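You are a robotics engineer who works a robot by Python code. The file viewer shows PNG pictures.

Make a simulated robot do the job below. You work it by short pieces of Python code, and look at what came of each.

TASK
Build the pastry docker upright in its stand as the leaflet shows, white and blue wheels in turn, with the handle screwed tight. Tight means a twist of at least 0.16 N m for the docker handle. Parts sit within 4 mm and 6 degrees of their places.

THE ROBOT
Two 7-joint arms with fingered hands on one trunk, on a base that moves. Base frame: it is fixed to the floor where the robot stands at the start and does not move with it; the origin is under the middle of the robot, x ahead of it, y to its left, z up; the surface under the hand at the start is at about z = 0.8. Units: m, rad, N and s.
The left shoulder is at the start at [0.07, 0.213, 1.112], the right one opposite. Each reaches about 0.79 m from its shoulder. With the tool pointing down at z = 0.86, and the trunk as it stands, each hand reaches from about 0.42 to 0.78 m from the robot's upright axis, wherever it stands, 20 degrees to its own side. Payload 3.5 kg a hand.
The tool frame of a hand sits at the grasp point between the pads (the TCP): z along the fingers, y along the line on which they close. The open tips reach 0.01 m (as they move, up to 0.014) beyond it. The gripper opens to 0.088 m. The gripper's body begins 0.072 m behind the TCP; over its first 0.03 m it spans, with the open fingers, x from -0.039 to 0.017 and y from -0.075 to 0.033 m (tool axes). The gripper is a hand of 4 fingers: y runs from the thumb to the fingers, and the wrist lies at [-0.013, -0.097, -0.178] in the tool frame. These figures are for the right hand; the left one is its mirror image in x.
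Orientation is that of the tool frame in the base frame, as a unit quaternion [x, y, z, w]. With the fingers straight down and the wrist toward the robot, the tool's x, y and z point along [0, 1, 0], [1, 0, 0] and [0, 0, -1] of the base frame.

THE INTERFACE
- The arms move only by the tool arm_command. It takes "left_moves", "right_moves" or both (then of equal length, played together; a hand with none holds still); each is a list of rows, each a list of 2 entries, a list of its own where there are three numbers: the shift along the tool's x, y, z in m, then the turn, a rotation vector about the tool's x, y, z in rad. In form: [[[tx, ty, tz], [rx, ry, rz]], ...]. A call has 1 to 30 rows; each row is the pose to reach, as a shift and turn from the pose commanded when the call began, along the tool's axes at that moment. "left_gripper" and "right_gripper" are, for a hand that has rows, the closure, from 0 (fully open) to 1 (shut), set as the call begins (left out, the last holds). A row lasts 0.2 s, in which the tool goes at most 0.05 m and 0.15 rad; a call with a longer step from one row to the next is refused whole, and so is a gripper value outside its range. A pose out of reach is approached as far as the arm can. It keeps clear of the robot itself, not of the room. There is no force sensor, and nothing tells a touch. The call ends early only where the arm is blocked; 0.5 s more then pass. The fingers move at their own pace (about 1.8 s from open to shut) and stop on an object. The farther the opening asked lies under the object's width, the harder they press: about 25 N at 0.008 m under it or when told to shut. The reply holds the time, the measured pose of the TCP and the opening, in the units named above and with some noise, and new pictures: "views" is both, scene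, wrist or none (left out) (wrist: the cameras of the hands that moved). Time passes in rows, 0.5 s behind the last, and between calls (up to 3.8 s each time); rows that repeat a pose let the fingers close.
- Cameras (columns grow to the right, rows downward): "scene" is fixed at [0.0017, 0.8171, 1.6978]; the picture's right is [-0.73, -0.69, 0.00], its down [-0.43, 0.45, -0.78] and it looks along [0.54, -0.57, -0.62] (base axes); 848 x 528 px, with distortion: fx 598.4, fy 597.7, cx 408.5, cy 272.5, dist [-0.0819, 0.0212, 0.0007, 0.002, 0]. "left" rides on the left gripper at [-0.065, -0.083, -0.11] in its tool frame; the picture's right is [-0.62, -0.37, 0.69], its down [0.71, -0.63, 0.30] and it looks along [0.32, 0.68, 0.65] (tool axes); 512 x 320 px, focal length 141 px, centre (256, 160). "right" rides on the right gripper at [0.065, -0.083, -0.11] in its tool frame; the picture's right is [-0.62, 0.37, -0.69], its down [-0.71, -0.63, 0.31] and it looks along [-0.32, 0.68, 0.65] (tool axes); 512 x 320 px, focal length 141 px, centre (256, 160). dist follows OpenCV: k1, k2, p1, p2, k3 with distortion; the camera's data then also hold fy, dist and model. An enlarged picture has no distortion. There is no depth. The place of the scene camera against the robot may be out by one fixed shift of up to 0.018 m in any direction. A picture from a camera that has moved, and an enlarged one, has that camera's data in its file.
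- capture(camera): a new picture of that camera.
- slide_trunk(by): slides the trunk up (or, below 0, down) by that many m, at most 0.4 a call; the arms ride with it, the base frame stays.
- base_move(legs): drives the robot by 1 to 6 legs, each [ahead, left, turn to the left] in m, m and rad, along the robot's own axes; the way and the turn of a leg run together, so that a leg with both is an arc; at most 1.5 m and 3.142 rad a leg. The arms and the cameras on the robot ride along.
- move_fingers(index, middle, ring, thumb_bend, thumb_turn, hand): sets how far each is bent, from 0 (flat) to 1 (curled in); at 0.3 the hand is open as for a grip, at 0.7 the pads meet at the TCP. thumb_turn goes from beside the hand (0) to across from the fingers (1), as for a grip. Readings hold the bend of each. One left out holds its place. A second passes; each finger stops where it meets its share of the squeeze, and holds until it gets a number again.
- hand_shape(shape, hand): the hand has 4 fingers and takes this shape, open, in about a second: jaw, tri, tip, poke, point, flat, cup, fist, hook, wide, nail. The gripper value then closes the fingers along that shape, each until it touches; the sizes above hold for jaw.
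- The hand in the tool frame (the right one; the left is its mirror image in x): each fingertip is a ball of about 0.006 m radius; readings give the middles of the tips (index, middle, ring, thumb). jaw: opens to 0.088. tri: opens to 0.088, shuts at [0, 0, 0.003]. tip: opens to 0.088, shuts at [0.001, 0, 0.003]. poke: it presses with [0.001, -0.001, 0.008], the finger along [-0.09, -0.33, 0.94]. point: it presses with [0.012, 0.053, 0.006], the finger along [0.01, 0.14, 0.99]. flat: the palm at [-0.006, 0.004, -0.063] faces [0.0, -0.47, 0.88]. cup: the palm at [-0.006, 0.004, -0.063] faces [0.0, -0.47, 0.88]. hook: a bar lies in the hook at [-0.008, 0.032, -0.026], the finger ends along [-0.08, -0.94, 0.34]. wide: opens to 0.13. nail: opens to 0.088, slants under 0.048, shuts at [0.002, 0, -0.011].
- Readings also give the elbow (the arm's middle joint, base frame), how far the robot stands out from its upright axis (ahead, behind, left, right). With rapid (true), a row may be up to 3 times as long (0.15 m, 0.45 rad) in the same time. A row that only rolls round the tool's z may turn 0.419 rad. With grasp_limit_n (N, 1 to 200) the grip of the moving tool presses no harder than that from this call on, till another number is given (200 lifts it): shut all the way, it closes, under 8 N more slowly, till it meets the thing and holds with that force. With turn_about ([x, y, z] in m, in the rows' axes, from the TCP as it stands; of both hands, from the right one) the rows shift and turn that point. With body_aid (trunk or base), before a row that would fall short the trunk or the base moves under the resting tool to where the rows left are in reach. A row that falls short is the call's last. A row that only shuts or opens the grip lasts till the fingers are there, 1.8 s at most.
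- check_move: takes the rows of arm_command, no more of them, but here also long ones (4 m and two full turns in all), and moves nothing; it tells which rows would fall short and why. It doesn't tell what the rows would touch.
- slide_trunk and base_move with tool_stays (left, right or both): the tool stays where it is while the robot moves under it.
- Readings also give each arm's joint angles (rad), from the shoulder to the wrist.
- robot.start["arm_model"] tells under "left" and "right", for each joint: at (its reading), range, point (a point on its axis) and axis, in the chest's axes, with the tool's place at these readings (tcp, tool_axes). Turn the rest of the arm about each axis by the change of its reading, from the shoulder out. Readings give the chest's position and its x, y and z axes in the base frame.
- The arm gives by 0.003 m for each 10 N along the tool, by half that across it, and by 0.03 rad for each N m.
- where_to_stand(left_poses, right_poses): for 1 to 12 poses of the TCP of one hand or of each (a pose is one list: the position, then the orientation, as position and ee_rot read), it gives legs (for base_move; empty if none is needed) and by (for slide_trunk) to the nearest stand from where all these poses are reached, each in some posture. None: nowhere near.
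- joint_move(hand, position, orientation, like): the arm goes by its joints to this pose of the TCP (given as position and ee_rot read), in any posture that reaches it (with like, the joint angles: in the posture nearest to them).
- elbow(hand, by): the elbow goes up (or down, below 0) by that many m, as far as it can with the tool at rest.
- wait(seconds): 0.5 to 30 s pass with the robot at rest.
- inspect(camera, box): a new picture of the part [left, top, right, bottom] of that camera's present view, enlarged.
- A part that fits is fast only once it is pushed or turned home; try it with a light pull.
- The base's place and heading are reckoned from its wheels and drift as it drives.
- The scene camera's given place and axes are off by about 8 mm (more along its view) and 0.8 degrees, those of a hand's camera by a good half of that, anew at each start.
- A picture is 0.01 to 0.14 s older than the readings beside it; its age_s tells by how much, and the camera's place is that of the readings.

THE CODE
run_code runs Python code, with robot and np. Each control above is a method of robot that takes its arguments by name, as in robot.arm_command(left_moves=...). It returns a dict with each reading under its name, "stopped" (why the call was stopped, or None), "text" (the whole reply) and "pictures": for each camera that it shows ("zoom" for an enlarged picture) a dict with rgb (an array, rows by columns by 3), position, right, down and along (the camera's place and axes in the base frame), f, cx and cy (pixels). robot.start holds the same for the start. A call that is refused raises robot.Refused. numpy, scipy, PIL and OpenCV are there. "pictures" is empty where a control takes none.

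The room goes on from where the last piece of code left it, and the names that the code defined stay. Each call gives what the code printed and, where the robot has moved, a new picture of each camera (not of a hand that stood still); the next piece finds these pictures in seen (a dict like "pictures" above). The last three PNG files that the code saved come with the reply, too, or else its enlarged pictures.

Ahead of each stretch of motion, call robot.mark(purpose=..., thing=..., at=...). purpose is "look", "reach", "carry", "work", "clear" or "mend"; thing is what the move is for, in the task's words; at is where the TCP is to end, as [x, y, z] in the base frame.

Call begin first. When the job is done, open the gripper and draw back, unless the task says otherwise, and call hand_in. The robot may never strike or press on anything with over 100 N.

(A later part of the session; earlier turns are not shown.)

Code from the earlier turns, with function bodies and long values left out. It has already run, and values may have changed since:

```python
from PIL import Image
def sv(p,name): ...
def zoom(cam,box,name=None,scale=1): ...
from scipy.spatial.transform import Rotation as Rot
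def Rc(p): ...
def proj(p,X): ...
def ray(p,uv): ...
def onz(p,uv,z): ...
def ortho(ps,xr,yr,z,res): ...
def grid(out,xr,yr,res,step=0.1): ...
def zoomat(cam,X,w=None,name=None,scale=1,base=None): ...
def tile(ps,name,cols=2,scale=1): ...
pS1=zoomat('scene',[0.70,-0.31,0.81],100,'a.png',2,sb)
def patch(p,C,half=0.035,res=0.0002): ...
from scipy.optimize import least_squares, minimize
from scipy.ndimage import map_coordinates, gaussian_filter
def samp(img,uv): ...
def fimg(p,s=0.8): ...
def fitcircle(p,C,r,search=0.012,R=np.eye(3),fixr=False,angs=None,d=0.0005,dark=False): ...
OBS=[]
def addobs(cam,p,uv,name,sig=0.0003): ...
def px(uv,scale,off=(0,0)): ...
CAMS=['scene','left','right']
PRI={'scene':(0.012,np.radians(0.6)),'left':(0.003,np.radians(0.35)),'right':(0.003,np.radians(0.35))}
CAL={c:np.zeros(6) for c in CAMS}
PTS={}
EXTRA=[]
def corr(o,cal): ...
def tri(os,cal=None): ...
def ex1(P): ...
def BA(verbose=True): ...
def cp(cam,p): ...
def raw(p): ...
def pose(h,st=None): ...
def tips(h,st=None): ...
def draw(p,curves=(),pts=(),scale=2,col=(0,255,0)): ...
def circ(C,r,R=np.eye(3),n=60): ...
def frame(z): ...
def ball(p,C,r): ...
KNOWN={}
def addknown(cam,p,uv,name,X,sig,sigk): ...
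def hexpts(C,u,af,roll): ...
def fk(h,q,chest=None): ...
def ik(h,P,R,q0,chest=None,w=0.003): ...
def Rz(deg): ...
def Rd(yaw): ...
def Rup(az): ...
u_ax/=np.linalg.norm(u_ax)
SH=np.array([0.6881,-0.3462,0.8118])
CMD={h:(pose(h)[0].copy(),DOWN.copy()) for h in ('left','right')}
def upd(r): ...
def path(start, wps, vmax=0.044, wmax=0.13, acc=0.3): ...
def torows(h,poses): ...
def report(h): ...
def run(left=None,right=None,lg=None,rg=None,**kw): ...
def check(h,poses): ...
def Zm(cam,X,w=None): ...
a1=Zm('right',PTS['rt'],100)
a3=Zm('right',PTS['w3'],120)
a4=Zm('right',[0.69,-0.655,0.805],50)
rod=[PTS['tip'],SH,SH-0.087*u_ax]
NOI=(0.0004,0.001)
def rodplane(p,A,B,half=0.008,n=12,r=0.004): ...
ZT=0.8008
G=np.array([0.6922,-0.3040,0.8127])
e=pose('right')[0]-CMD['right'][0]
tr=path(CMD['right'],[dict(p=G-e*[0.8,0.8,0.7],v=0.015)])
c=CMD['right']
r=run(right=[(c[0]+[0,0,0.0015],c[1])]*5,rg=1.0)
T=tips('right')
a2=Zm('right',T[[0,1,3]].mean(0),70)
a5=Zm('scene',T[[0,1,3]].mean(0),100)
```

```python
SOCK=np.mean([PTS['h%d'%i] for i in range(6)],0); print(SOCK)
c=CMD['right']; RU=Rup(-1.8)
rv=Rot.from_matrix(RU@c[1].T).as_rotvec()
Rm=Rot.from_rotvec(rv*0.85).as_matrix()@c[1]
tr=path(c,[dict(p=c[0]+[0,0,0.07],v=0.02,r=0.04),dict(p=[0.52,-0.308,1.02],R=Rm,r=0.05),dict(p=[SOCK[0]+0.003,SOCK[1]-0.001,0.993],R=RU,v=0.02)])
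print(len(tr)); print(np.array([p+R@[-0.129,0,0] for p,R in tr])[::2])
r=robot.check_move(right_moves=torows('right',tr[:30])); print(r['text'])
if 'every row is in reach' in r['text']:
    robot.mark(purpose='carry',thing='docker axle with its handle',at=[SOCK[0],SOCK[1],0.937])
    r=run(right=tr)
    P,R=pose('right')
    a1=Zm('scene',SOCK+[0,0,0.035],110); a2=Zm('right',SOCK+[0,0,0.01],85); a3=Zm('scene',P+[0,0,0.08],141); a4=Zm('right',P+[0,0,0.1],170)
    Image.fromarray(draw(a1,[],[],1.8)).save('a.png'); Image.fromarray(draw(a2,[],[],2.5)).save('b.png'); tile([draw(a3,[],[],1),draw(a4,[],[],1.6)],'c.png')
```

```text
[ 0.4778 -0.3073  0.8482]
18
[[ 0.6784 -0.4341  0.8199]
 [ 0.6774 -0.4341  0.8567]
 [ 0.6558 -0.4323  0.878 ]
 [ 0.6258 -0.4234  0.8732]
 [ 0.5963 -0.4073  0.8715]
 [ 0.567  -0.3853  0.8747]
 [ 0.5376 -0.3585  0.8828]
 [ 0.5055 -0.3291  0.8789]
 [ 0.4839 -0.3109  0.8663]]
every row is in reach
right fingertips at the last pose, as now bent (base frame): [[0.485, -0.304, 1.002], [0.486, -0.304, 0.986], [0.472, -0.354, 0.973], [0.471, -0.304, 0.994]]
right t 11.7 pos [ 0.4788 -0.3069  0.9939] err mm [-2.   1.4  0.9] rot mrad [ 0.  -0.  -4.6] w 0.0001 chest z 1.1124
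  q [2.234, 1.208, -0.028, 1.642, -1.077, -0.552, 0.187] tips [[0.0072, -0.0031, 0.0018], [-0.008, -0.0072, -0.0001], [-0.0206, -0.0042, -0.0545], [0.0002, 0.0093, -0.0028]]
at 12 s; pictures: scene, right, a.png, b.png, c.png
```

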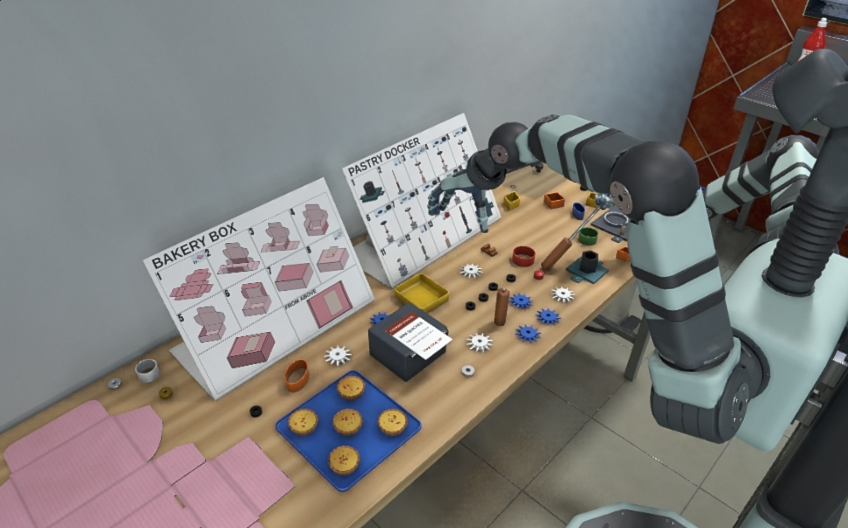

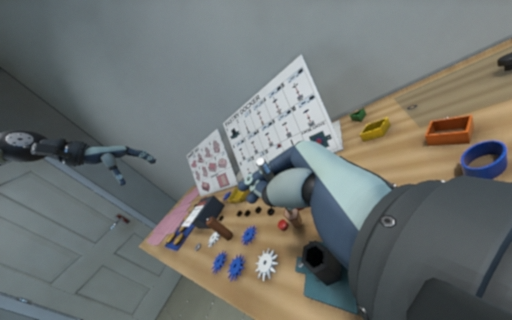

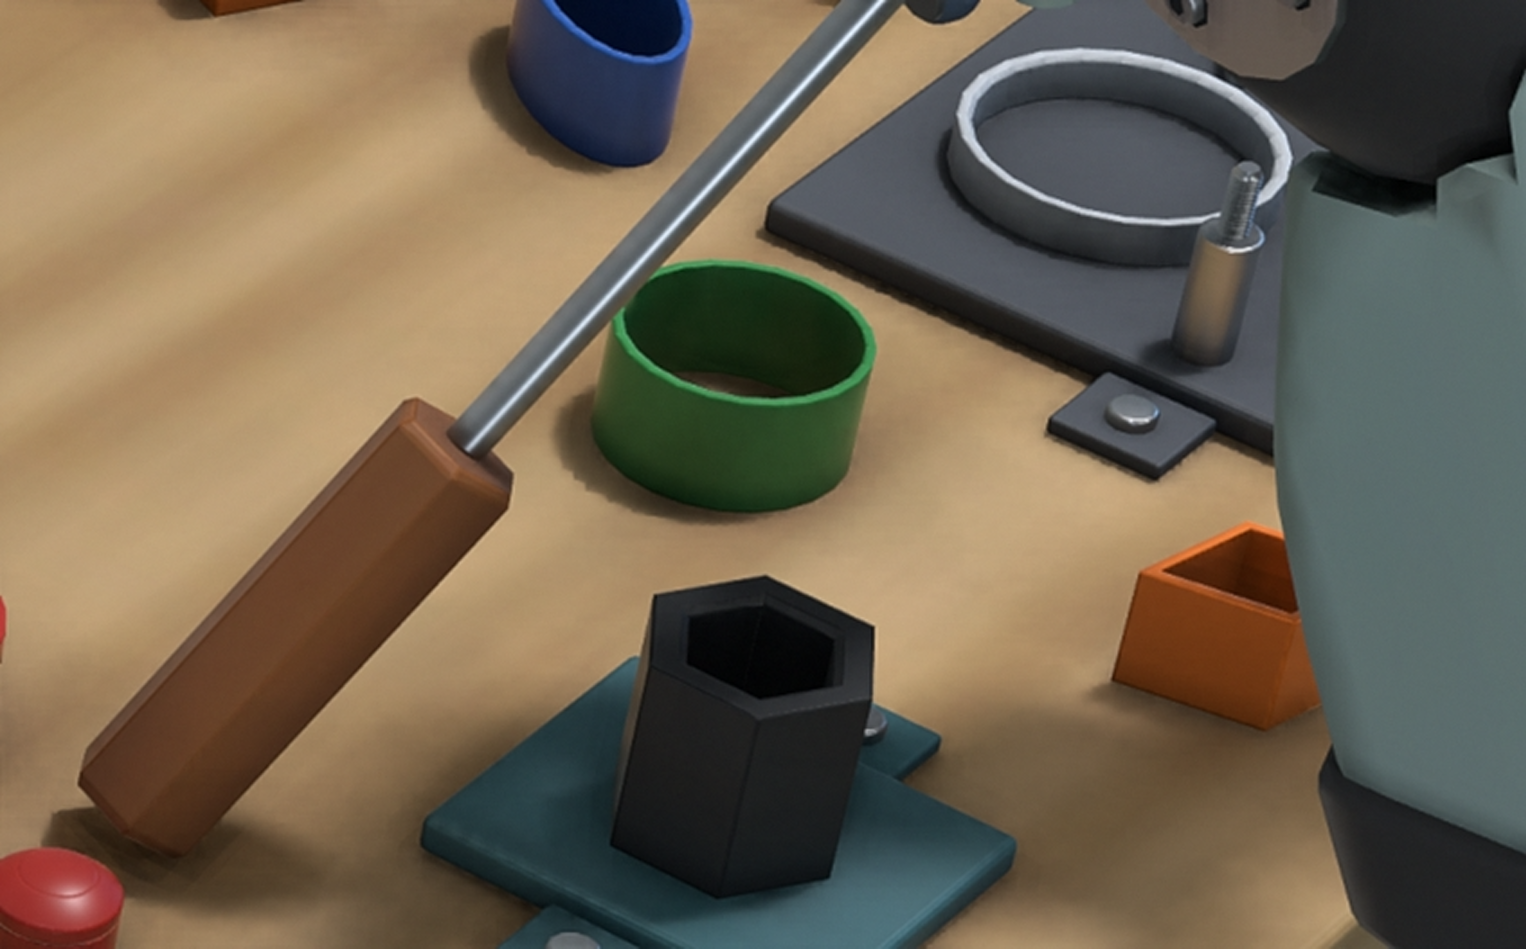

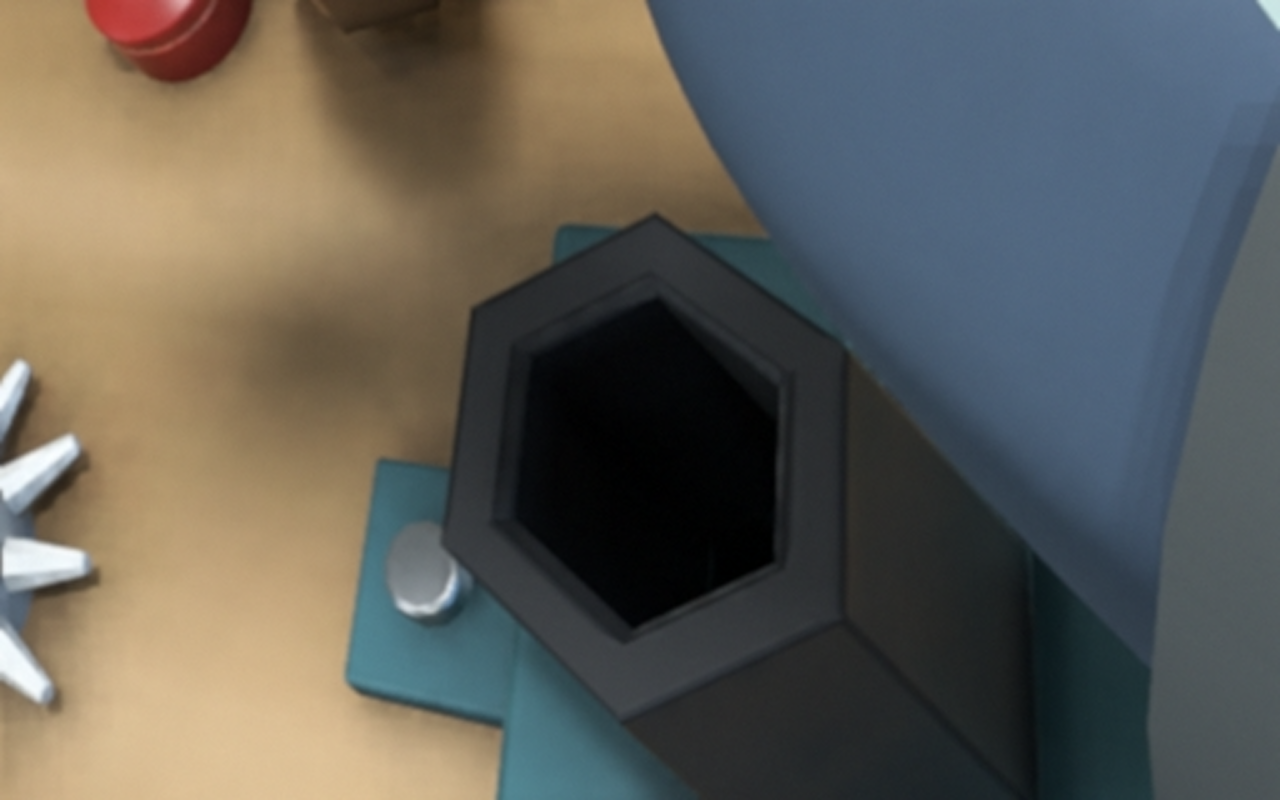

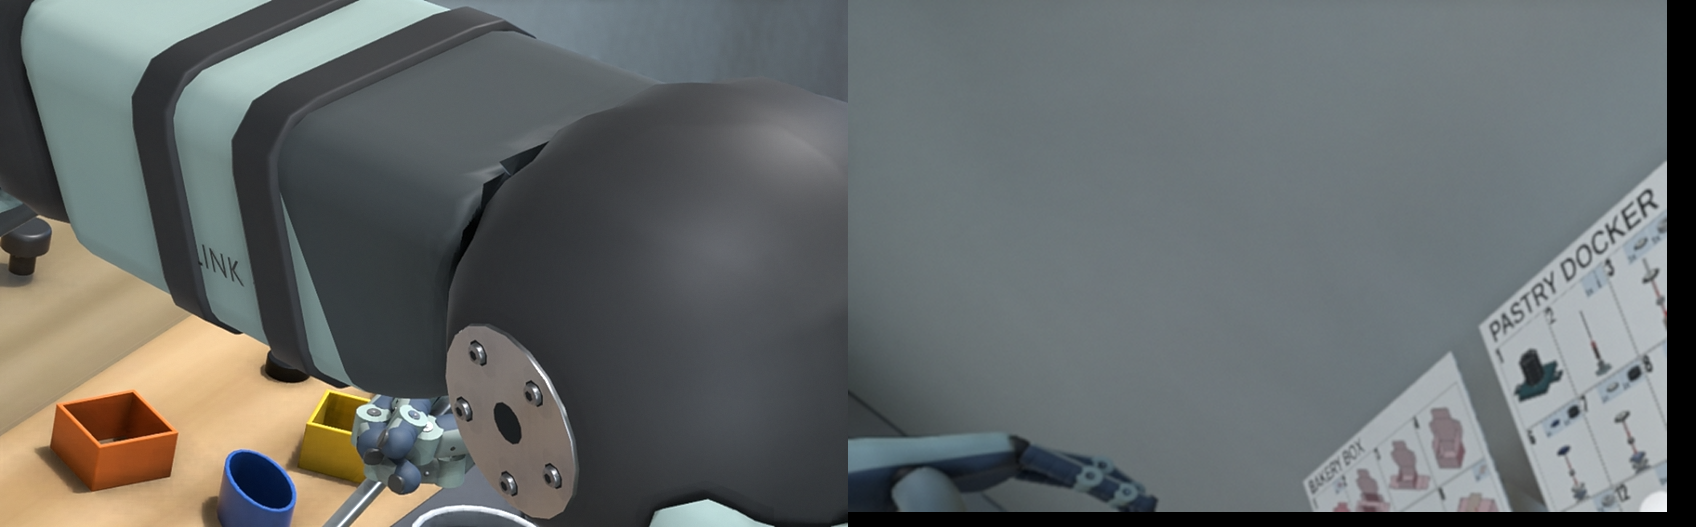

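```python
print(r['text'])
P,R=pose('right'); T=tips('right')
a1=Zm('right',P+[0.0,-0.005,0.0],80); a2=Zm('scene',P,60); a3=Zm('right',[0.54,-0.26,0.84],80); a4=Zm('scene',[0.53,-0.26,0.89],160)
Image.fromarray(draw(a1,[ball(a1,t,0.006) for t in T],[],2.5)).save('a.png')
tile([draw(a2,[ball(a2,t,0.006) for t in T],[],1),draw(a3,[],[],1.6)],'b.png'); Image.fromarray(draw(a4,[],[],1.8)).save('c.png')
```

```text
time_s: 11.7
left_position: [0.5509, 0.1111, 1.1214]
left_ee_rot: [0.708, 0.707, -0.001, -0.001]
left_gripper_width: 0.0878
left_shape: jaw
left_bend: [0.3, 0.3, 0.3, 0.3, 0.97]
left_fingertips: [[-0.0052, 0.0489, 0.0017], [0.009, 0.0496, 0.0033], [0.0228, 0.0499, 0.0003], [-0.0003, -0.0497, 0.0014]]
left_joint angles: [2.789, 0.103, 0.504, 1.663, 0.543, -0.49, -0.066]
left_elbow: [0.1945, 0.2286, 1.379]
right_position: [0.4788, -0.3069, 0.9939]
right_ee_rot: [0.509, 0.491, 0.509, -0.491]
right_gripper_width: 0.0001
right_shape: tri
right_bend: [0.71, 0.75, 1.0, 0.73, 1.0]
right_fingertips: [[0.0072, -0.0031, 0.0018], [-0.008, -0.0072, -0.0001], [-0.0206, -0.0042, -0.0545], [0.0002, 0.0093, -0.0028]]
right_joint angles: [2.234, 1.208, -0.028, 1.642, -1.077, -0.552, 0.187]
right_elbow: [0.1708, -0.4908, 1.1543]
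right joints allow a turn about the tool's z of: [2.443, -0.524]
trunk travel left (down, up): [-0.675, 0.165]
robot x, y, heading: [-0.0003, -0.0015, -0.002]
stands out: [0.615, 0.265, 0.29, 0.557]
chest position: [0.0031, -0.0026, 1.1124]
chest axes: [[1.0, 0.0, -0.0026], [0.0, 1.0, 0.0016], [0.0026, -0.0016, 1.0]]
at 12 s; pictures: a.png, b.png, c.png
```

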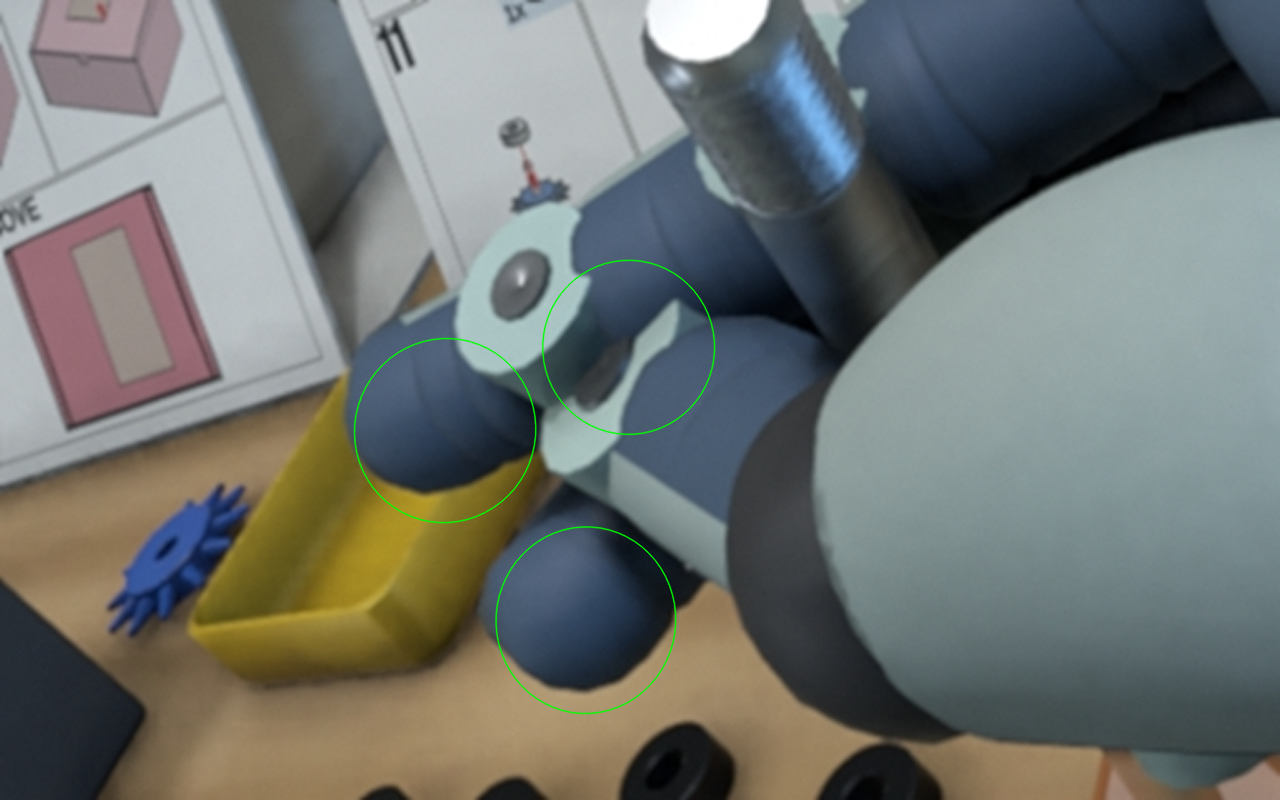

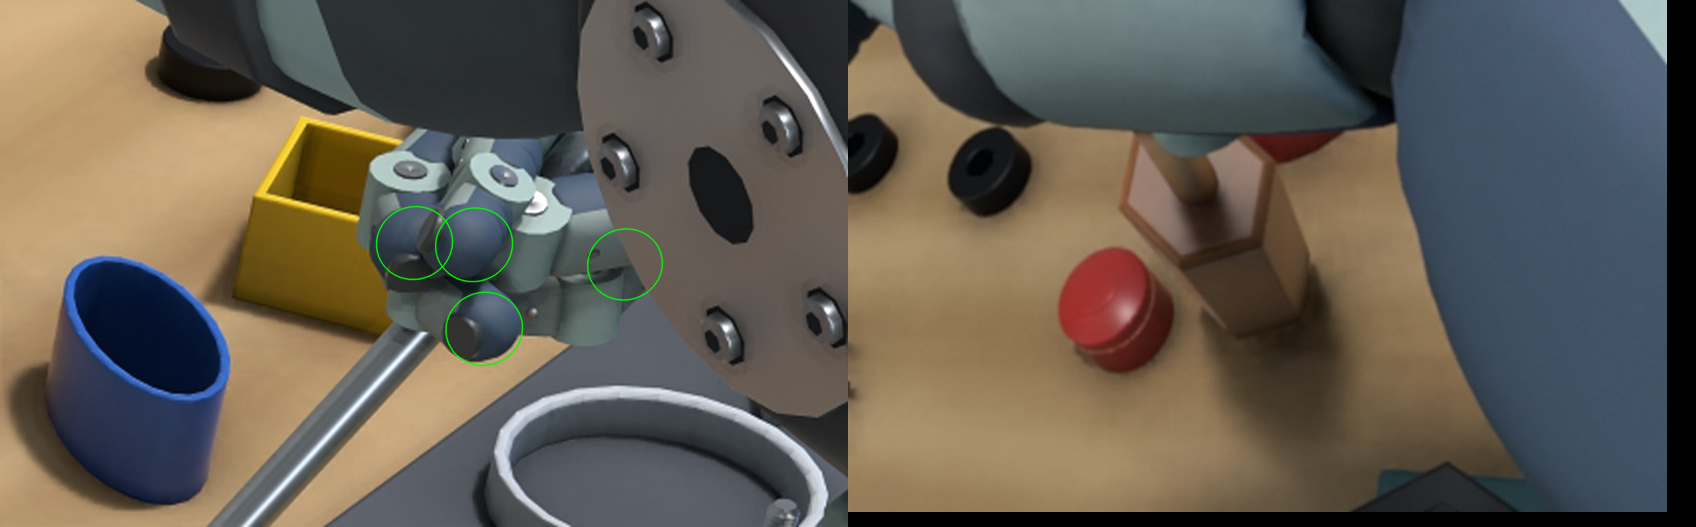

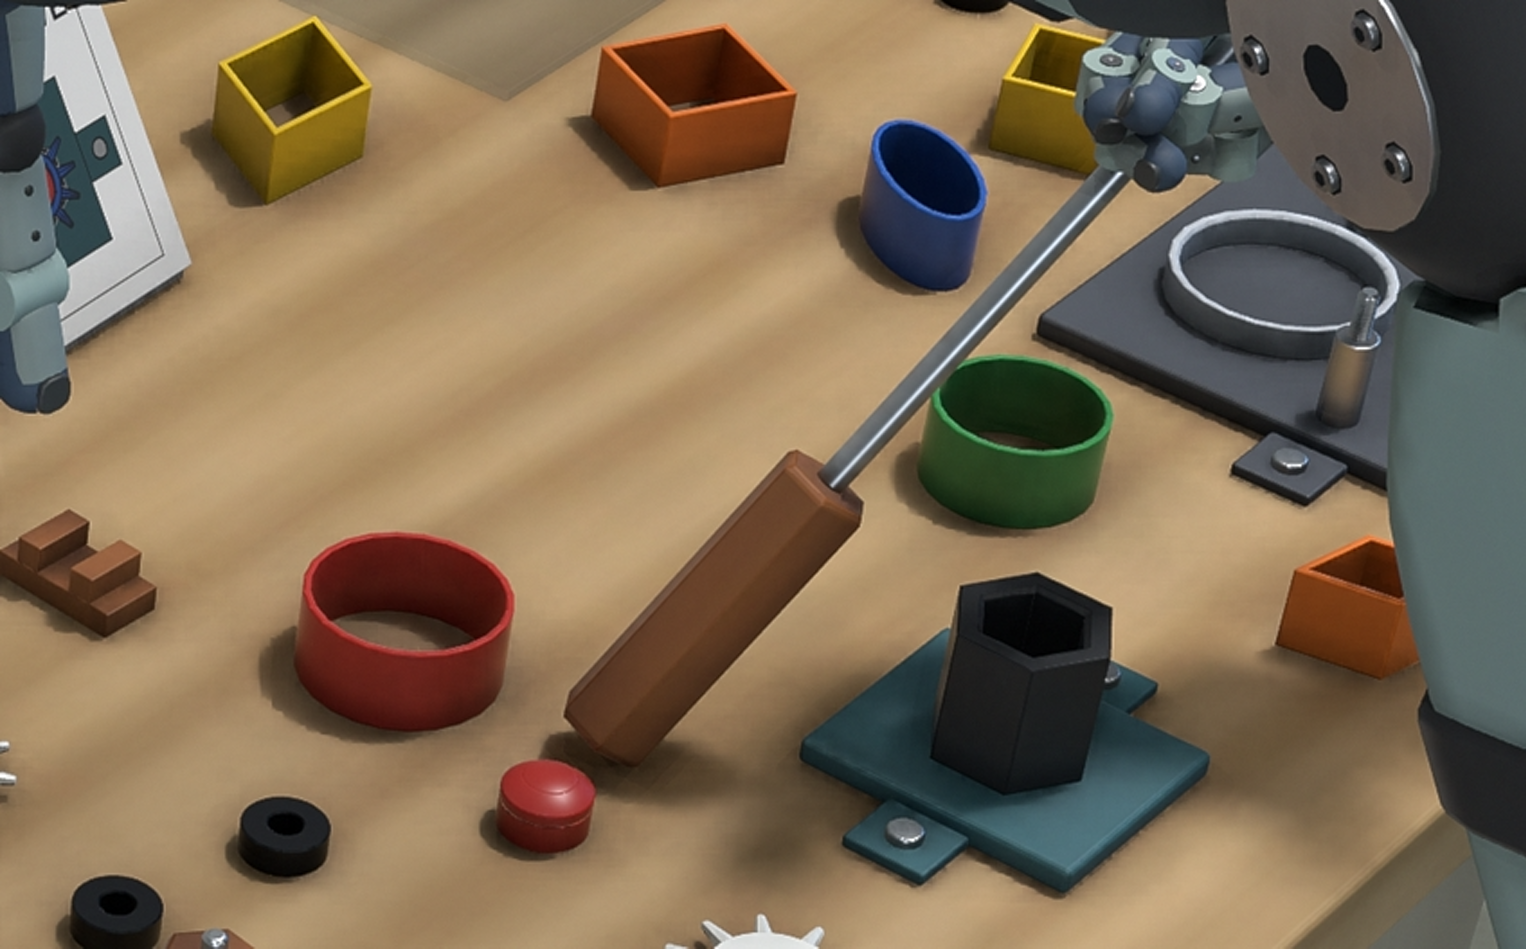

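```python
b2=Zm('right',SOCK+[0,0,0.01],85)
for n,uv in dict(h0=(656,213),h1=(473,309),h2=(443,541),h3=(622,722),h4=(845,623),h5=(847,346)).items():
    print(n,np.round(np.array(px(uv,2.5))-proj(b2,PTS[n]),1))
    addobs('right',b2,px(uv,2.5),n,0.0003)
for k in ('w1','b1','b2','b3','w2','s1'):
    p=Zm('right',PTS[k],60); c,r_,s=fitcircle(p,PTS[k],0.0046,0.004,dark=True); print(k,np.round((c-PTS[k])*1e3,1),round(r_*2e3,1),round(s,1))
    if k in('w1','b1','b2','b3'): addobs('right',p,proj(p,c),k,0.0003)
BA(False); print({c:(np.round(CAL[c][:3]*1e3,1),np.round(np.degrees(CAL[c][3:]),2)) for c in CAMS})
SOCK=np.mean([PTS['h%d'%i] for i in range(6)],0); print(SOCK,PTS['rb'],PTS['w1'])
def rc(cam,p): return cp(cam,raw(p))
def tri2(lst):
    A=np.zeros((3,3)); b=np.zeros(3); ds=[]
    for p,uv in lst:
        d=ray(p,uv); M=np.eye(3)-np.outer(d,d); A+=M; b+=M@p['position']; ds.append((p['position'],d))
    X=np.linalg.solve(A,b); return X,[round(float(np.linalg.norm(np.cross(X-o,d)))*1e3,2) for o,d in ds]
a1=rc('right',a1); a3=rc('right',a3); a4=rc('scene',a4)
Xs,res=tri2([(a4,px((831,481),1.8)),(a3,px((1198,194),1.6,(848,0)))]); print('shoulder',Xs,res)
n=np.cross(ray(a4,px((831,481),1.8)),ray(a4,px((1112,178),1.8))); n/=np.linalg.norm(n)
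d=ray(a1,px((708,15),2.5)); t=(a4['position']-a1['position'])@n/(d@n); Xt=a1['position']+t*d
ua=(Xt-Xs)/np.linalg.norm(Xt-Xs); print('tip',Xt,np.linalg.norm(Xt-Xs),ua,np.degrees(np.arccos(ua[2])),np.degrees(np.arctan2(ua[1],ua[0])))
Xb=Xs-0.087*ua; print('bottom centre',Xb)
P,R=pose('right')
for z in (0.97,0.98,0.99,1.0,1.01,1.02): print(z,R.T@(Xs+ua*(z-Xs[2])/ua[2]-P))
print('corners',onz(a4,px((628,768),1.8),ZT),onz(a3,px((1240,338),1.6,(848,0)),ZT),onz(a3,px((1296,318),1.6,(848,0)),ZT))
a5=Zm('scene',Xb,60); a6=Zm('right',Xb+0.03*ua,45); tile([draw(a5,[[Xb,Xt]],[Xb],1),draw(a6,[[Xb,Xt]],[Xb,Xs],1.6)],'a.png')
a7=Zm('right',P+[0.0,-0.03,0.0],170); Image.fromarray(draw(a7,[[Xb,Xt]],[Xt],2.5)).save('b.png')
```

```text
h0 [-11.3  -4.2]
h1 [-11.9  -4.7]
h2 [-12.6  -7.8]
h3 [-11.3  -6.1]
h4 [-10.4  -5.4]
h5 [-11.5  -4.8]
w1 [1.1 4.1 0. ] 9.1 16.6
b1 [1.9 5.2 0. ] 9.0 11.2
b2 [1.3 5.1 0. ] 9.1 11.9
b3 [1.5 6.2 0. ] 8.9 11.2
w2 [2.6 8.6 0. ] 9.0 13.0
s1 [-1.3  7.6  0. ] 15.6 5.8
{'scene': (array([-2.8, -2.3, -6. ]), array([ 0.04, -0.21,  0.32])), 'left': (array([-1.7,  0.7,  4.7]), array([-0.49,  0.42, -0.3 ])), 'right': (array([ 3.5, -3.6, -4.6]), array([-0.13, -0.28,  0.27]))}
[ 0.4773 -0.3071  0.8488] [ 0.6849 -0.1936  0.8017] [ 0.4702 -0.1839  0.8107]
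shoulder [ 0.5256 -0.2795  0.8826] [0.88, 0.88]
tip [ 0.466  -0.3557  1.026 ] 0.1730228276064139 [-0.345  -0.4406  0.8288] 34.0260090926527 -128.06042961867382
bottom centre [ 0.5557 -0.2412  0.8105]
0.97 [-0.0239  0.0111 -0.0187]
0.98 [-0.0139  0.0072 -0.0241]
0.99 [-0.0039  0.0032 -0.0296]
1.0 [ 0.0061 -0.0008 -0.0351]
1.01 [ 0.0161 -0.0047 -0.0405]
1.02 [ 0.0261 -0.0087 -0.046 ]
corners [ 0.5485 -0.2414  0.8008] [ 0.5479 -0.234   0.8008] [ 0.552  -0.2468  0.8008]
at 12 s; pictures: a.png, b.png
```

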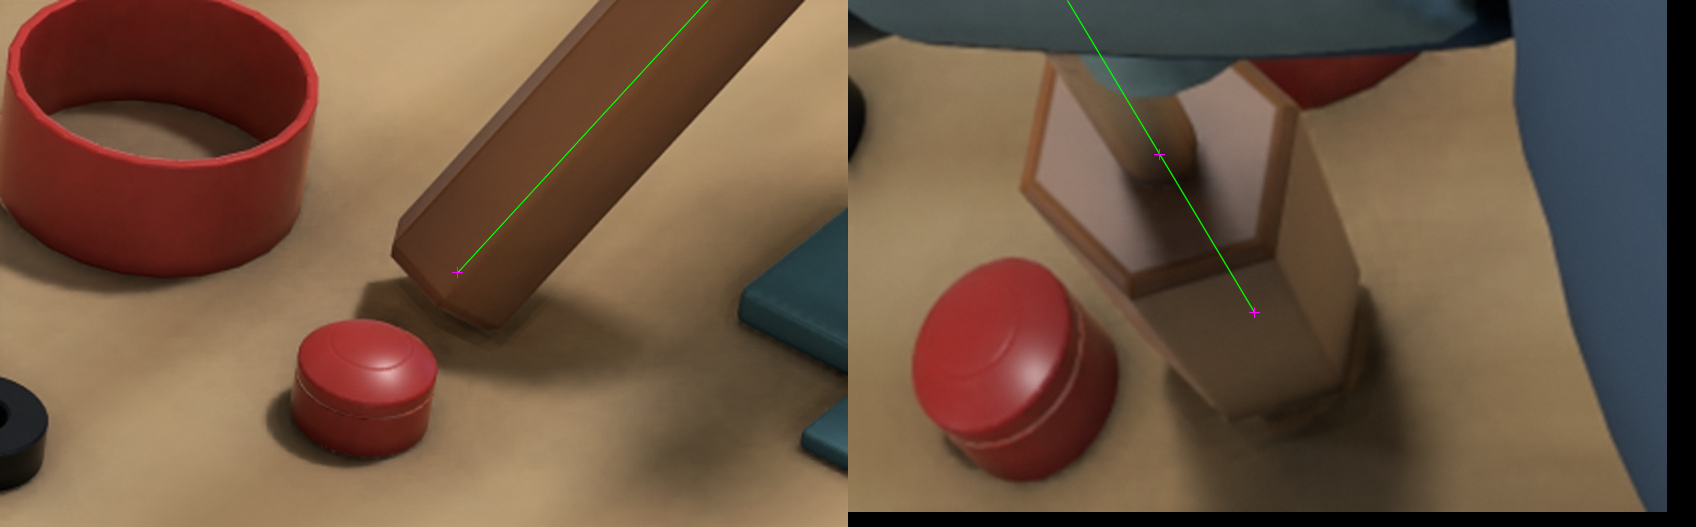

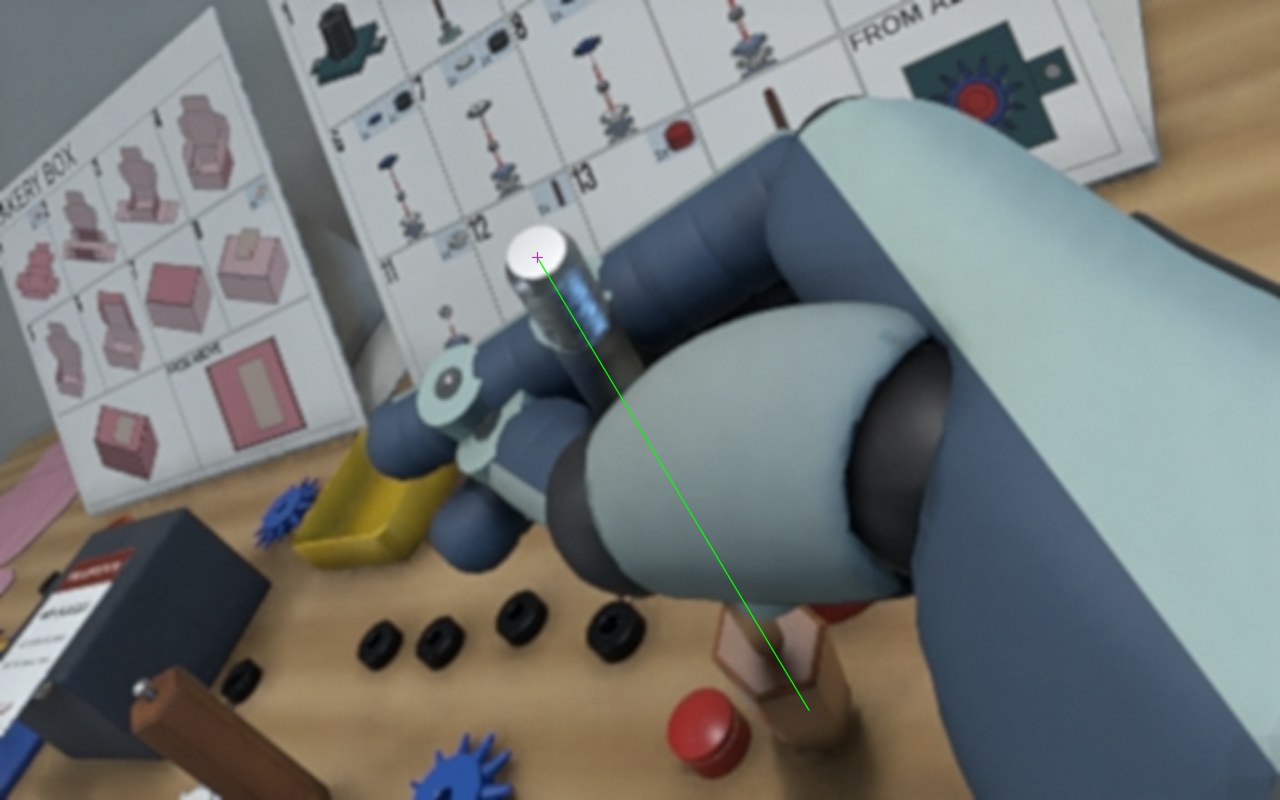

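```python
NUI={}
def BA(verbose=True,show=None):
    names=[n for n in dict.fromkeys(o['name'] for o in OBS) if sum(o['name']==n for o in OBS)>=2]
    os=[o for o in OBS if o['name'] in names]
    keys=list(dict.fromkeys((o['cam'],tuple(o['pos'])) for o in os if o['cam']!='scene'))
    # fingertips ride with the hand: the pose error does not apply to them in the hand's own camera
    ki=np.array([keys.index((o['cam'],tuple(o['pos']))) if (o['cam']!='scene' and o['name'] not in KNOWN) else len(keys) for o in os])
    own={o['name']:(keys.index((o['cam'],tuple(o['pos']))),o) for o in os if o['cam']!='scene' and o['name'] in KNOWN}
    ci=np.array([CAMS.index(o['cam']) for o in os]); ni=np.array([names.index(o['name']) for o in os])
    POS=np.array([o['pos'] for o in os]); RR=np.array([o['R'] for o in os]); D=np.array([o['d'] for o in os]); SG=np.array([o['sig'] for o in os])
    sk=[(j,)+own[o['name']] for j,o in enumerate(os) if o['cam']=='scene' and o['name'] in own]
    x0=np.concatenate([CAL[c] for c in CAMS]+[PTS[n] if n in PTS else tri([o for o in os if o['name']==n]) for n in names]+[NUI.get(k,np.zeros(6)) for k in keys])
    n1=18+3*len(names)
    def f(x,parts=False):
        cal=x[:18].reshape(3,6); P=x[18:n1].reshape(-1,3); N=np.vstack([x[n1:].reshape(-1,6),np.zeros(6)])
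        cc=cal[ci]+N[ki]
        c=POS+np.einsum('nij,nj->ni',RR,cc[:,:3]); d=np.einsum('nij,nj->ni',RR,Rot.from_rotvec(cc[:,3:]).apply(D))
        X=P[ni].copy()
        for j,k,o in sk: X[j]+=o['R']@N[k,:3]+np.cross(o['R']@N[k,3:],X[j]-o['pos'])
        e=np.cross(X-c,d)
        if parts: return e,N
        r=[(e/SG[:,None]).ravel()]
        for i,cn in enumerate(CAMS): r+= [cal[i,:3]/PRI[cn][0],cal[i,3:]/PRI[cn][1]]
        r+=[(N[:-1,:3]/NOI[0]).ravel(),(N[:-1,3:]/NOI[1]).ravel()]
        Pd=dict(zip(names,P))
        for ex in EXTRA: r.append(np.array(ex(Pd),float))
        return np.concatenate(r)
    s=least_squares(f,x0,x_scale=1e-3,loss='soft_l1',f_scale=2.5)
    cov=np.linalg.inv(s.jac.T@s.jac); sd=np.sqrt(np.diag(cov))
    for i,cn in enumerate(CAMS):
        CAL[cn]=s.x[6*i:6*i+6].copy()
        if verbose: print(cn,np.round(CAL[cn][:3]*1e3,1),np.round(np.degrees(CAL[cn][3:]),2),'sd',np.round(sd[6*i:6*i+3]*1e3,1),np.round(np.degrees(sd[6*i+3:6*i+6]),2))
    e,N=f(s.x,True)
    for j,n in enumerate(names):
        PTS[n]=s.x[18+3*j:21+3*j].copy()
        if verbose and (show is None or n in show): print(n,PTS[n],'sd',np.round(sd[18+3*j:21+3*j]*1e3,1),'res',np.round(np.linalg.norm(e[ni==j],axis=1)*1e3,1))
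    for k,n in zip(keys,N):
        NUI[k]=n.copy(); Rk=[o['R'] for o in os if (o['cam'],tuple(o['pos']))==k][0]
        if verbose: print('pose',k[0],np.array(k[1]),'world mm',np.round(Rk@n[:3]*1e3,1),'mrad',np.round(Rk@n[3:]*1e3,1))
    if verbose: print('cost',s.cost)
def cp(cam,p,nui=True):
    p=raw(p); q=dict(p); R=Rc(p); q['pos0']=np.array(p['position'],float); q['R0']=R
    c=CAL[cam]+(NUI.get((cam,tuple(q['pos0'])),0) if nui else 0)
    q['position']=q['pos0']+R@c[:3]; R2=R@Rot.from_rotvec(c[3:]).as_matrix()
    q['right'],q['down'],q['along']=R2.T; return q
NOI=(0.0015,0.005)
BA(True,['w1','w3','b1','h0','h3','rb','pin','s1'])
SOCK=np.mean([PTS['h%d'%i] for i in range(6)],0); ZT=PTS['w1'][2]-0.009; print(SOCK,ZT)
a1=cp('right',a1); a3=cp('right',a3); a4=cp('scene',a4)
Xs,res=tri2([(a4,px((831,481),1.8)),(a3,px((1198,194),1.6,(848,0)))]); print('shoulder',Xs,res)
n=np.cross(ray(a4,px((831,481),1.8)),ray(a4,px((1112,178),1.8))); n/=np.linalg.norm(n)
d=ray(a1,px((708,15),2.5)); t=(a4['position']-a1['position'])@n/(d@n); Xt=a1['position']+t*d
ua=(Xt-Xs)/np.linalg.norm(Xt-Xs); print('tip',Xt,np.linalg.norm(Xt-Xs),ua,np.degrees(np.arccos(ua[2])),np.degrees(np.arctan2(ua[1],ua[0])))
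Xb=Xs-0.09*ua; print('bottom centre',Xb)
print('corners',onz(a4,px((628,768),1.8),ZT),onz(a3,px((1240,338),1.6,(848,0)),ZT),onz(a3,px((1296,318),1.6,(848,0)),ZT))
```

```text
scene [-1.1 -1.8 -3.3] [ 0.06 -0.27  0.34] sd [3.5 3.  4.8] [0.13 0.14 0.13]
left [-1.2  1.1  5.7] [-0.4   0.25 -0.24] sd [0.8 0.9 1.1] [0.25 0.23 0.24]
right [ 2.5 -3.6 -3.2] [-0.17 -0.11  0.22] sd [0.8 0.7 1.2] [0.19 0.22 0.2 ]
w1 [ 0.4708 -0.184   0.8101] sd [1.1 1.  1.2] res [0.1 0.  0.1]
w3 [ 0.6828 -0.1091  0.8101] sd [1.3 1.2 1.3] res [0.1 0.  0.1 0.1]
b1 [ 0.5286 -0.0988  0.8101] sd [1.1 1.1 1.3] res [0.  0.  0.1 0. ]
s1 [0.4822 0.149  0.8081] sd [1.5 1.5 1.4] res [0. 0.]
h0 [ 0.4996 -0.3074  0.8483] sd [1.2 1.  1.2] res [0.1 0.2 0. ]
h3 [ 0.4562 -0.3062  0.8483] sd [1.2 1.  1.2] res [0.1 0.  0.1]
rb [ 0.6853 -0.1938  0.8012] sd [1.3 1.1 1.4] res [0.1 0.1 0.1 0.1]
pin [ 0.5235 -0.0123  0.8982] sd [1.2 1.2 1.4] res [0. 0.]
pose left [0.4678 0.0454 1.2313] world mm [ 0.2 -0.6 -0.2] mrad [-2.7  2.5  1.4]
pose right [ 0.357  -0.2726  1.1281] world mm [-0.3  1.   0.6] mrad [1.4 0.3 0.6]
pose right [ 0.6164 -0.2278  0.9629] world mm [0.1 0.3 0.1] mrad [ 2.1  0.2 -1.8]
pose right [ 0.3925 -0.4134  1.0606] world mm [ 0.  -0.8 -0.6] mrad [-1.6  0.4  0.5]
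cost 13.640486473623584
[ 0.4778 -0.3069  0.8483] 0.8010930889675869
shoulder [ 0.5262 -0.2797  0.8817] [1.01, 1.01]
tip [ 0.4663 -0.3554  1.0253] 0.173079351259553 [-0.3459 -0.4374  0.8301] 33.893128325490316 -128.333247397759
bottom centre [ 0.5573 -0.2404  0.8069]
corners [ 0.5486 -0.2405  0.8011] [ 0.5474 -0.2356  0.8011] [ 0.5515 -0.2483  0.8011]
at 12 s; pictures: none, as the robot has not moved
```

```python
c=CMD['right']; e=pose('right')[0]-c[0]
tgt=np.array([0.5555,-0.2055,0.994])-e
tr=path(c,[dict(p=c[0]+(tgt-c[0])*0.7,v=0.012,r=0.02),dict(p=tgt,v=0.004)])
print(len(tr)); rr=robot.check_move(right_moves=torows('right',tr[:30])); print(rr['text'])
if 'every row is in reach' in rr['text']:
    robot.mark(purpose='mend',thing='docker axle with its handle',at=[0.5555,-0.2055,0.994])
    r=run(right=tr)
    P,R=pose('right')
    a1=Zm('scene',[0.558,-0.239,0.93],260); a2=Zm('right',P+[0.0,-0.03,0.0],200)
    v=[[0.5585,-0.2385,0.801],[0.5585,-0.2385,1.066]]
    Image.fromarray(draw(a1,[v],[],1.8)).save('a.png'); Image.fromarray(draw(a2,[v],[],2.5)).save('b.png')
```

```text
17
every row is in reach
right fingertips at the last pose, as now bent (base frame): [[0.553, -0.203, 1.001], [0.549, -0.206, 0.986], [0.551, -0.26, 0.973], [0.565, -0.208, 0.994]]
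right t 15.6 pos [ 0.557  -0.2045  0.9972] err mm [-0.5  2.4  4.1] rot mrad [-25.2 -10.6  -3.6] w 0.0001 chest z 1.1113
  q [1.97, 0.915, 0.286, 1.597, -1.011, -0.255, 0.195] tips [[0.0067, -0.0017, 0.0022], [-0.0088, -0.0105, -0.0033], [-0.0213, -0.0028, -0.0574], [0.0002, 0.0093, -0.0028]]
at 16 s; pictures: scene, right, a.png, b.png
```

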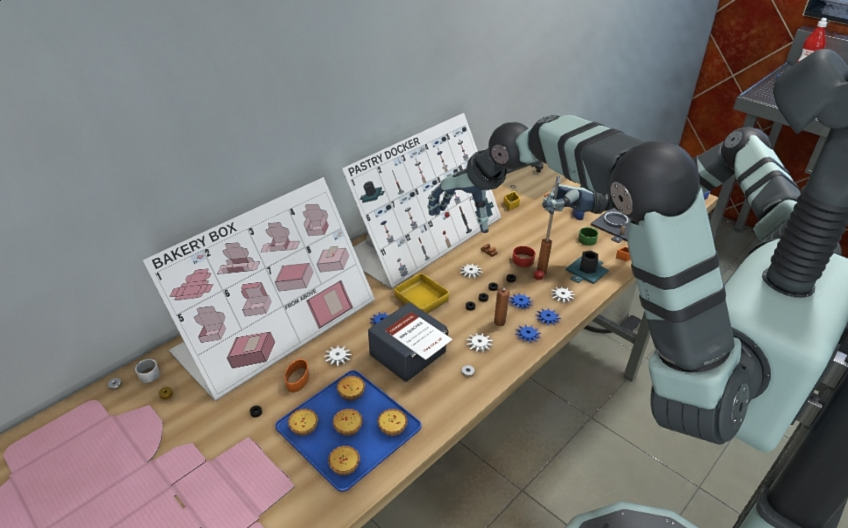

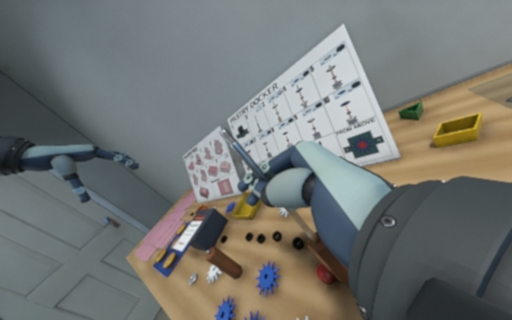

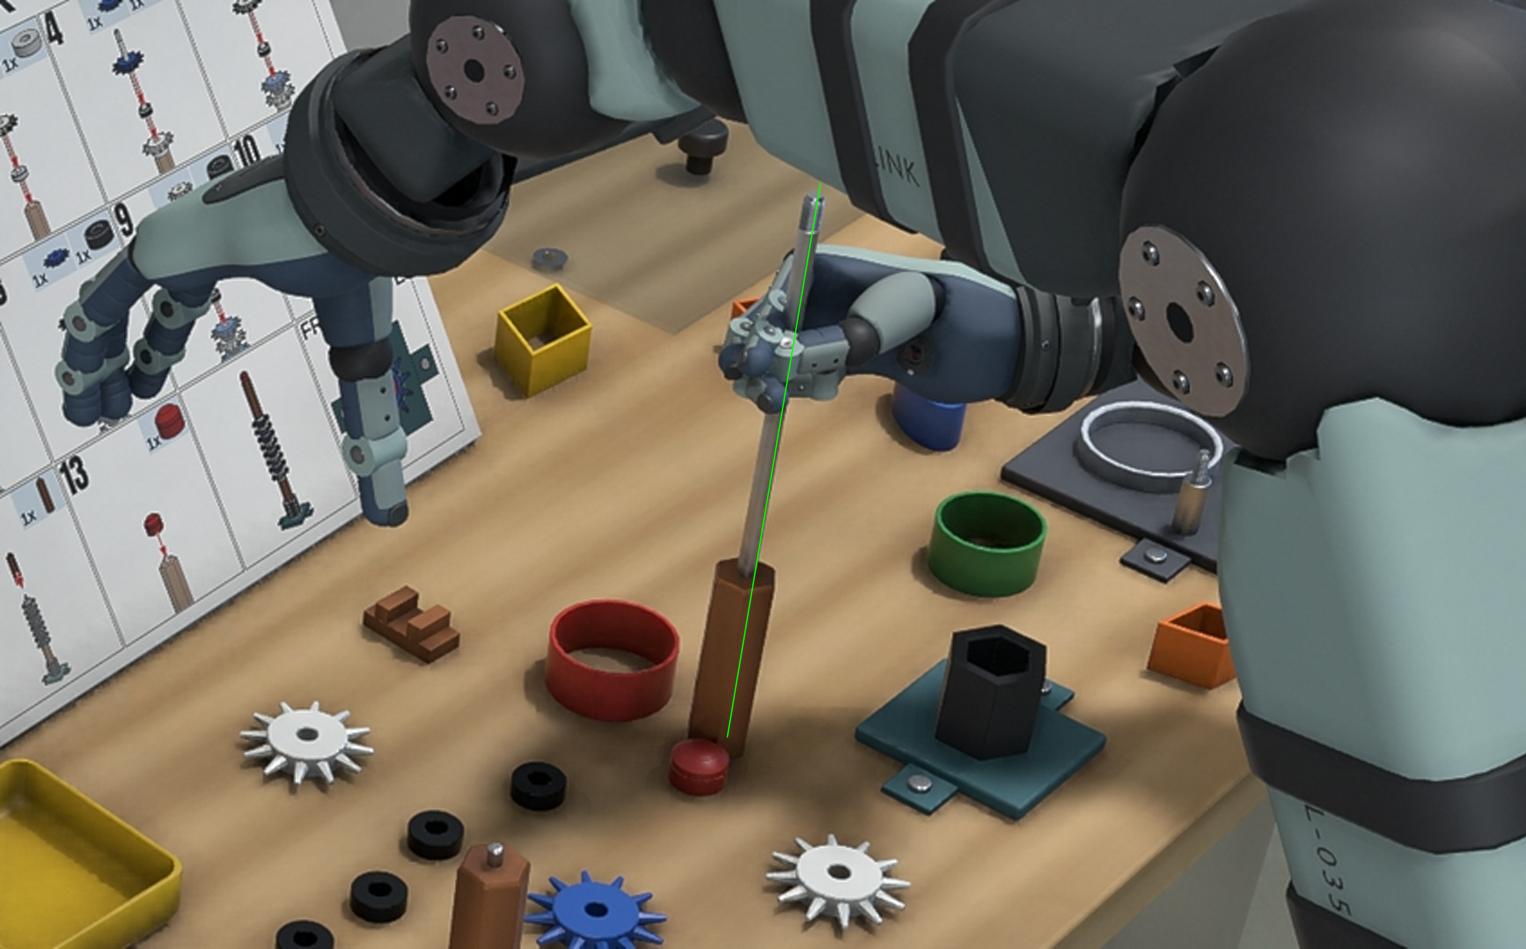

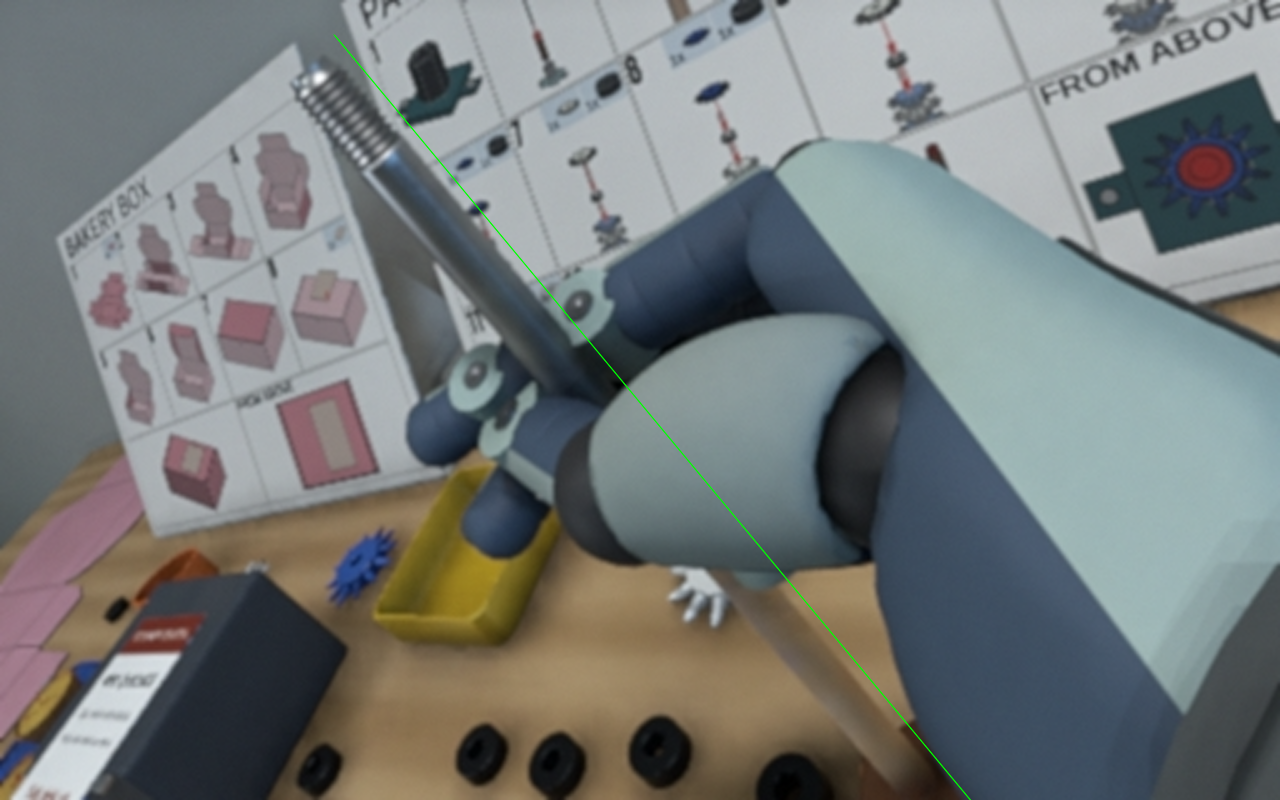

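```python
s1_=Zm('scene',[0.56,-0.237,1.05],70); s2_=Zm('scene',[0.56,-0.237,0.85],110); r1_=Zm('right',[0.558,-0.234,1.055],85); r2_=Zm('right',[0.56,-0.235,0.87],85)
tile([s1_,s2_,draw(r1_,scale=1.6),draw(r2_,scale=1.6)],'a.png')
```

```text
at 16 s; pictures: a.png
```

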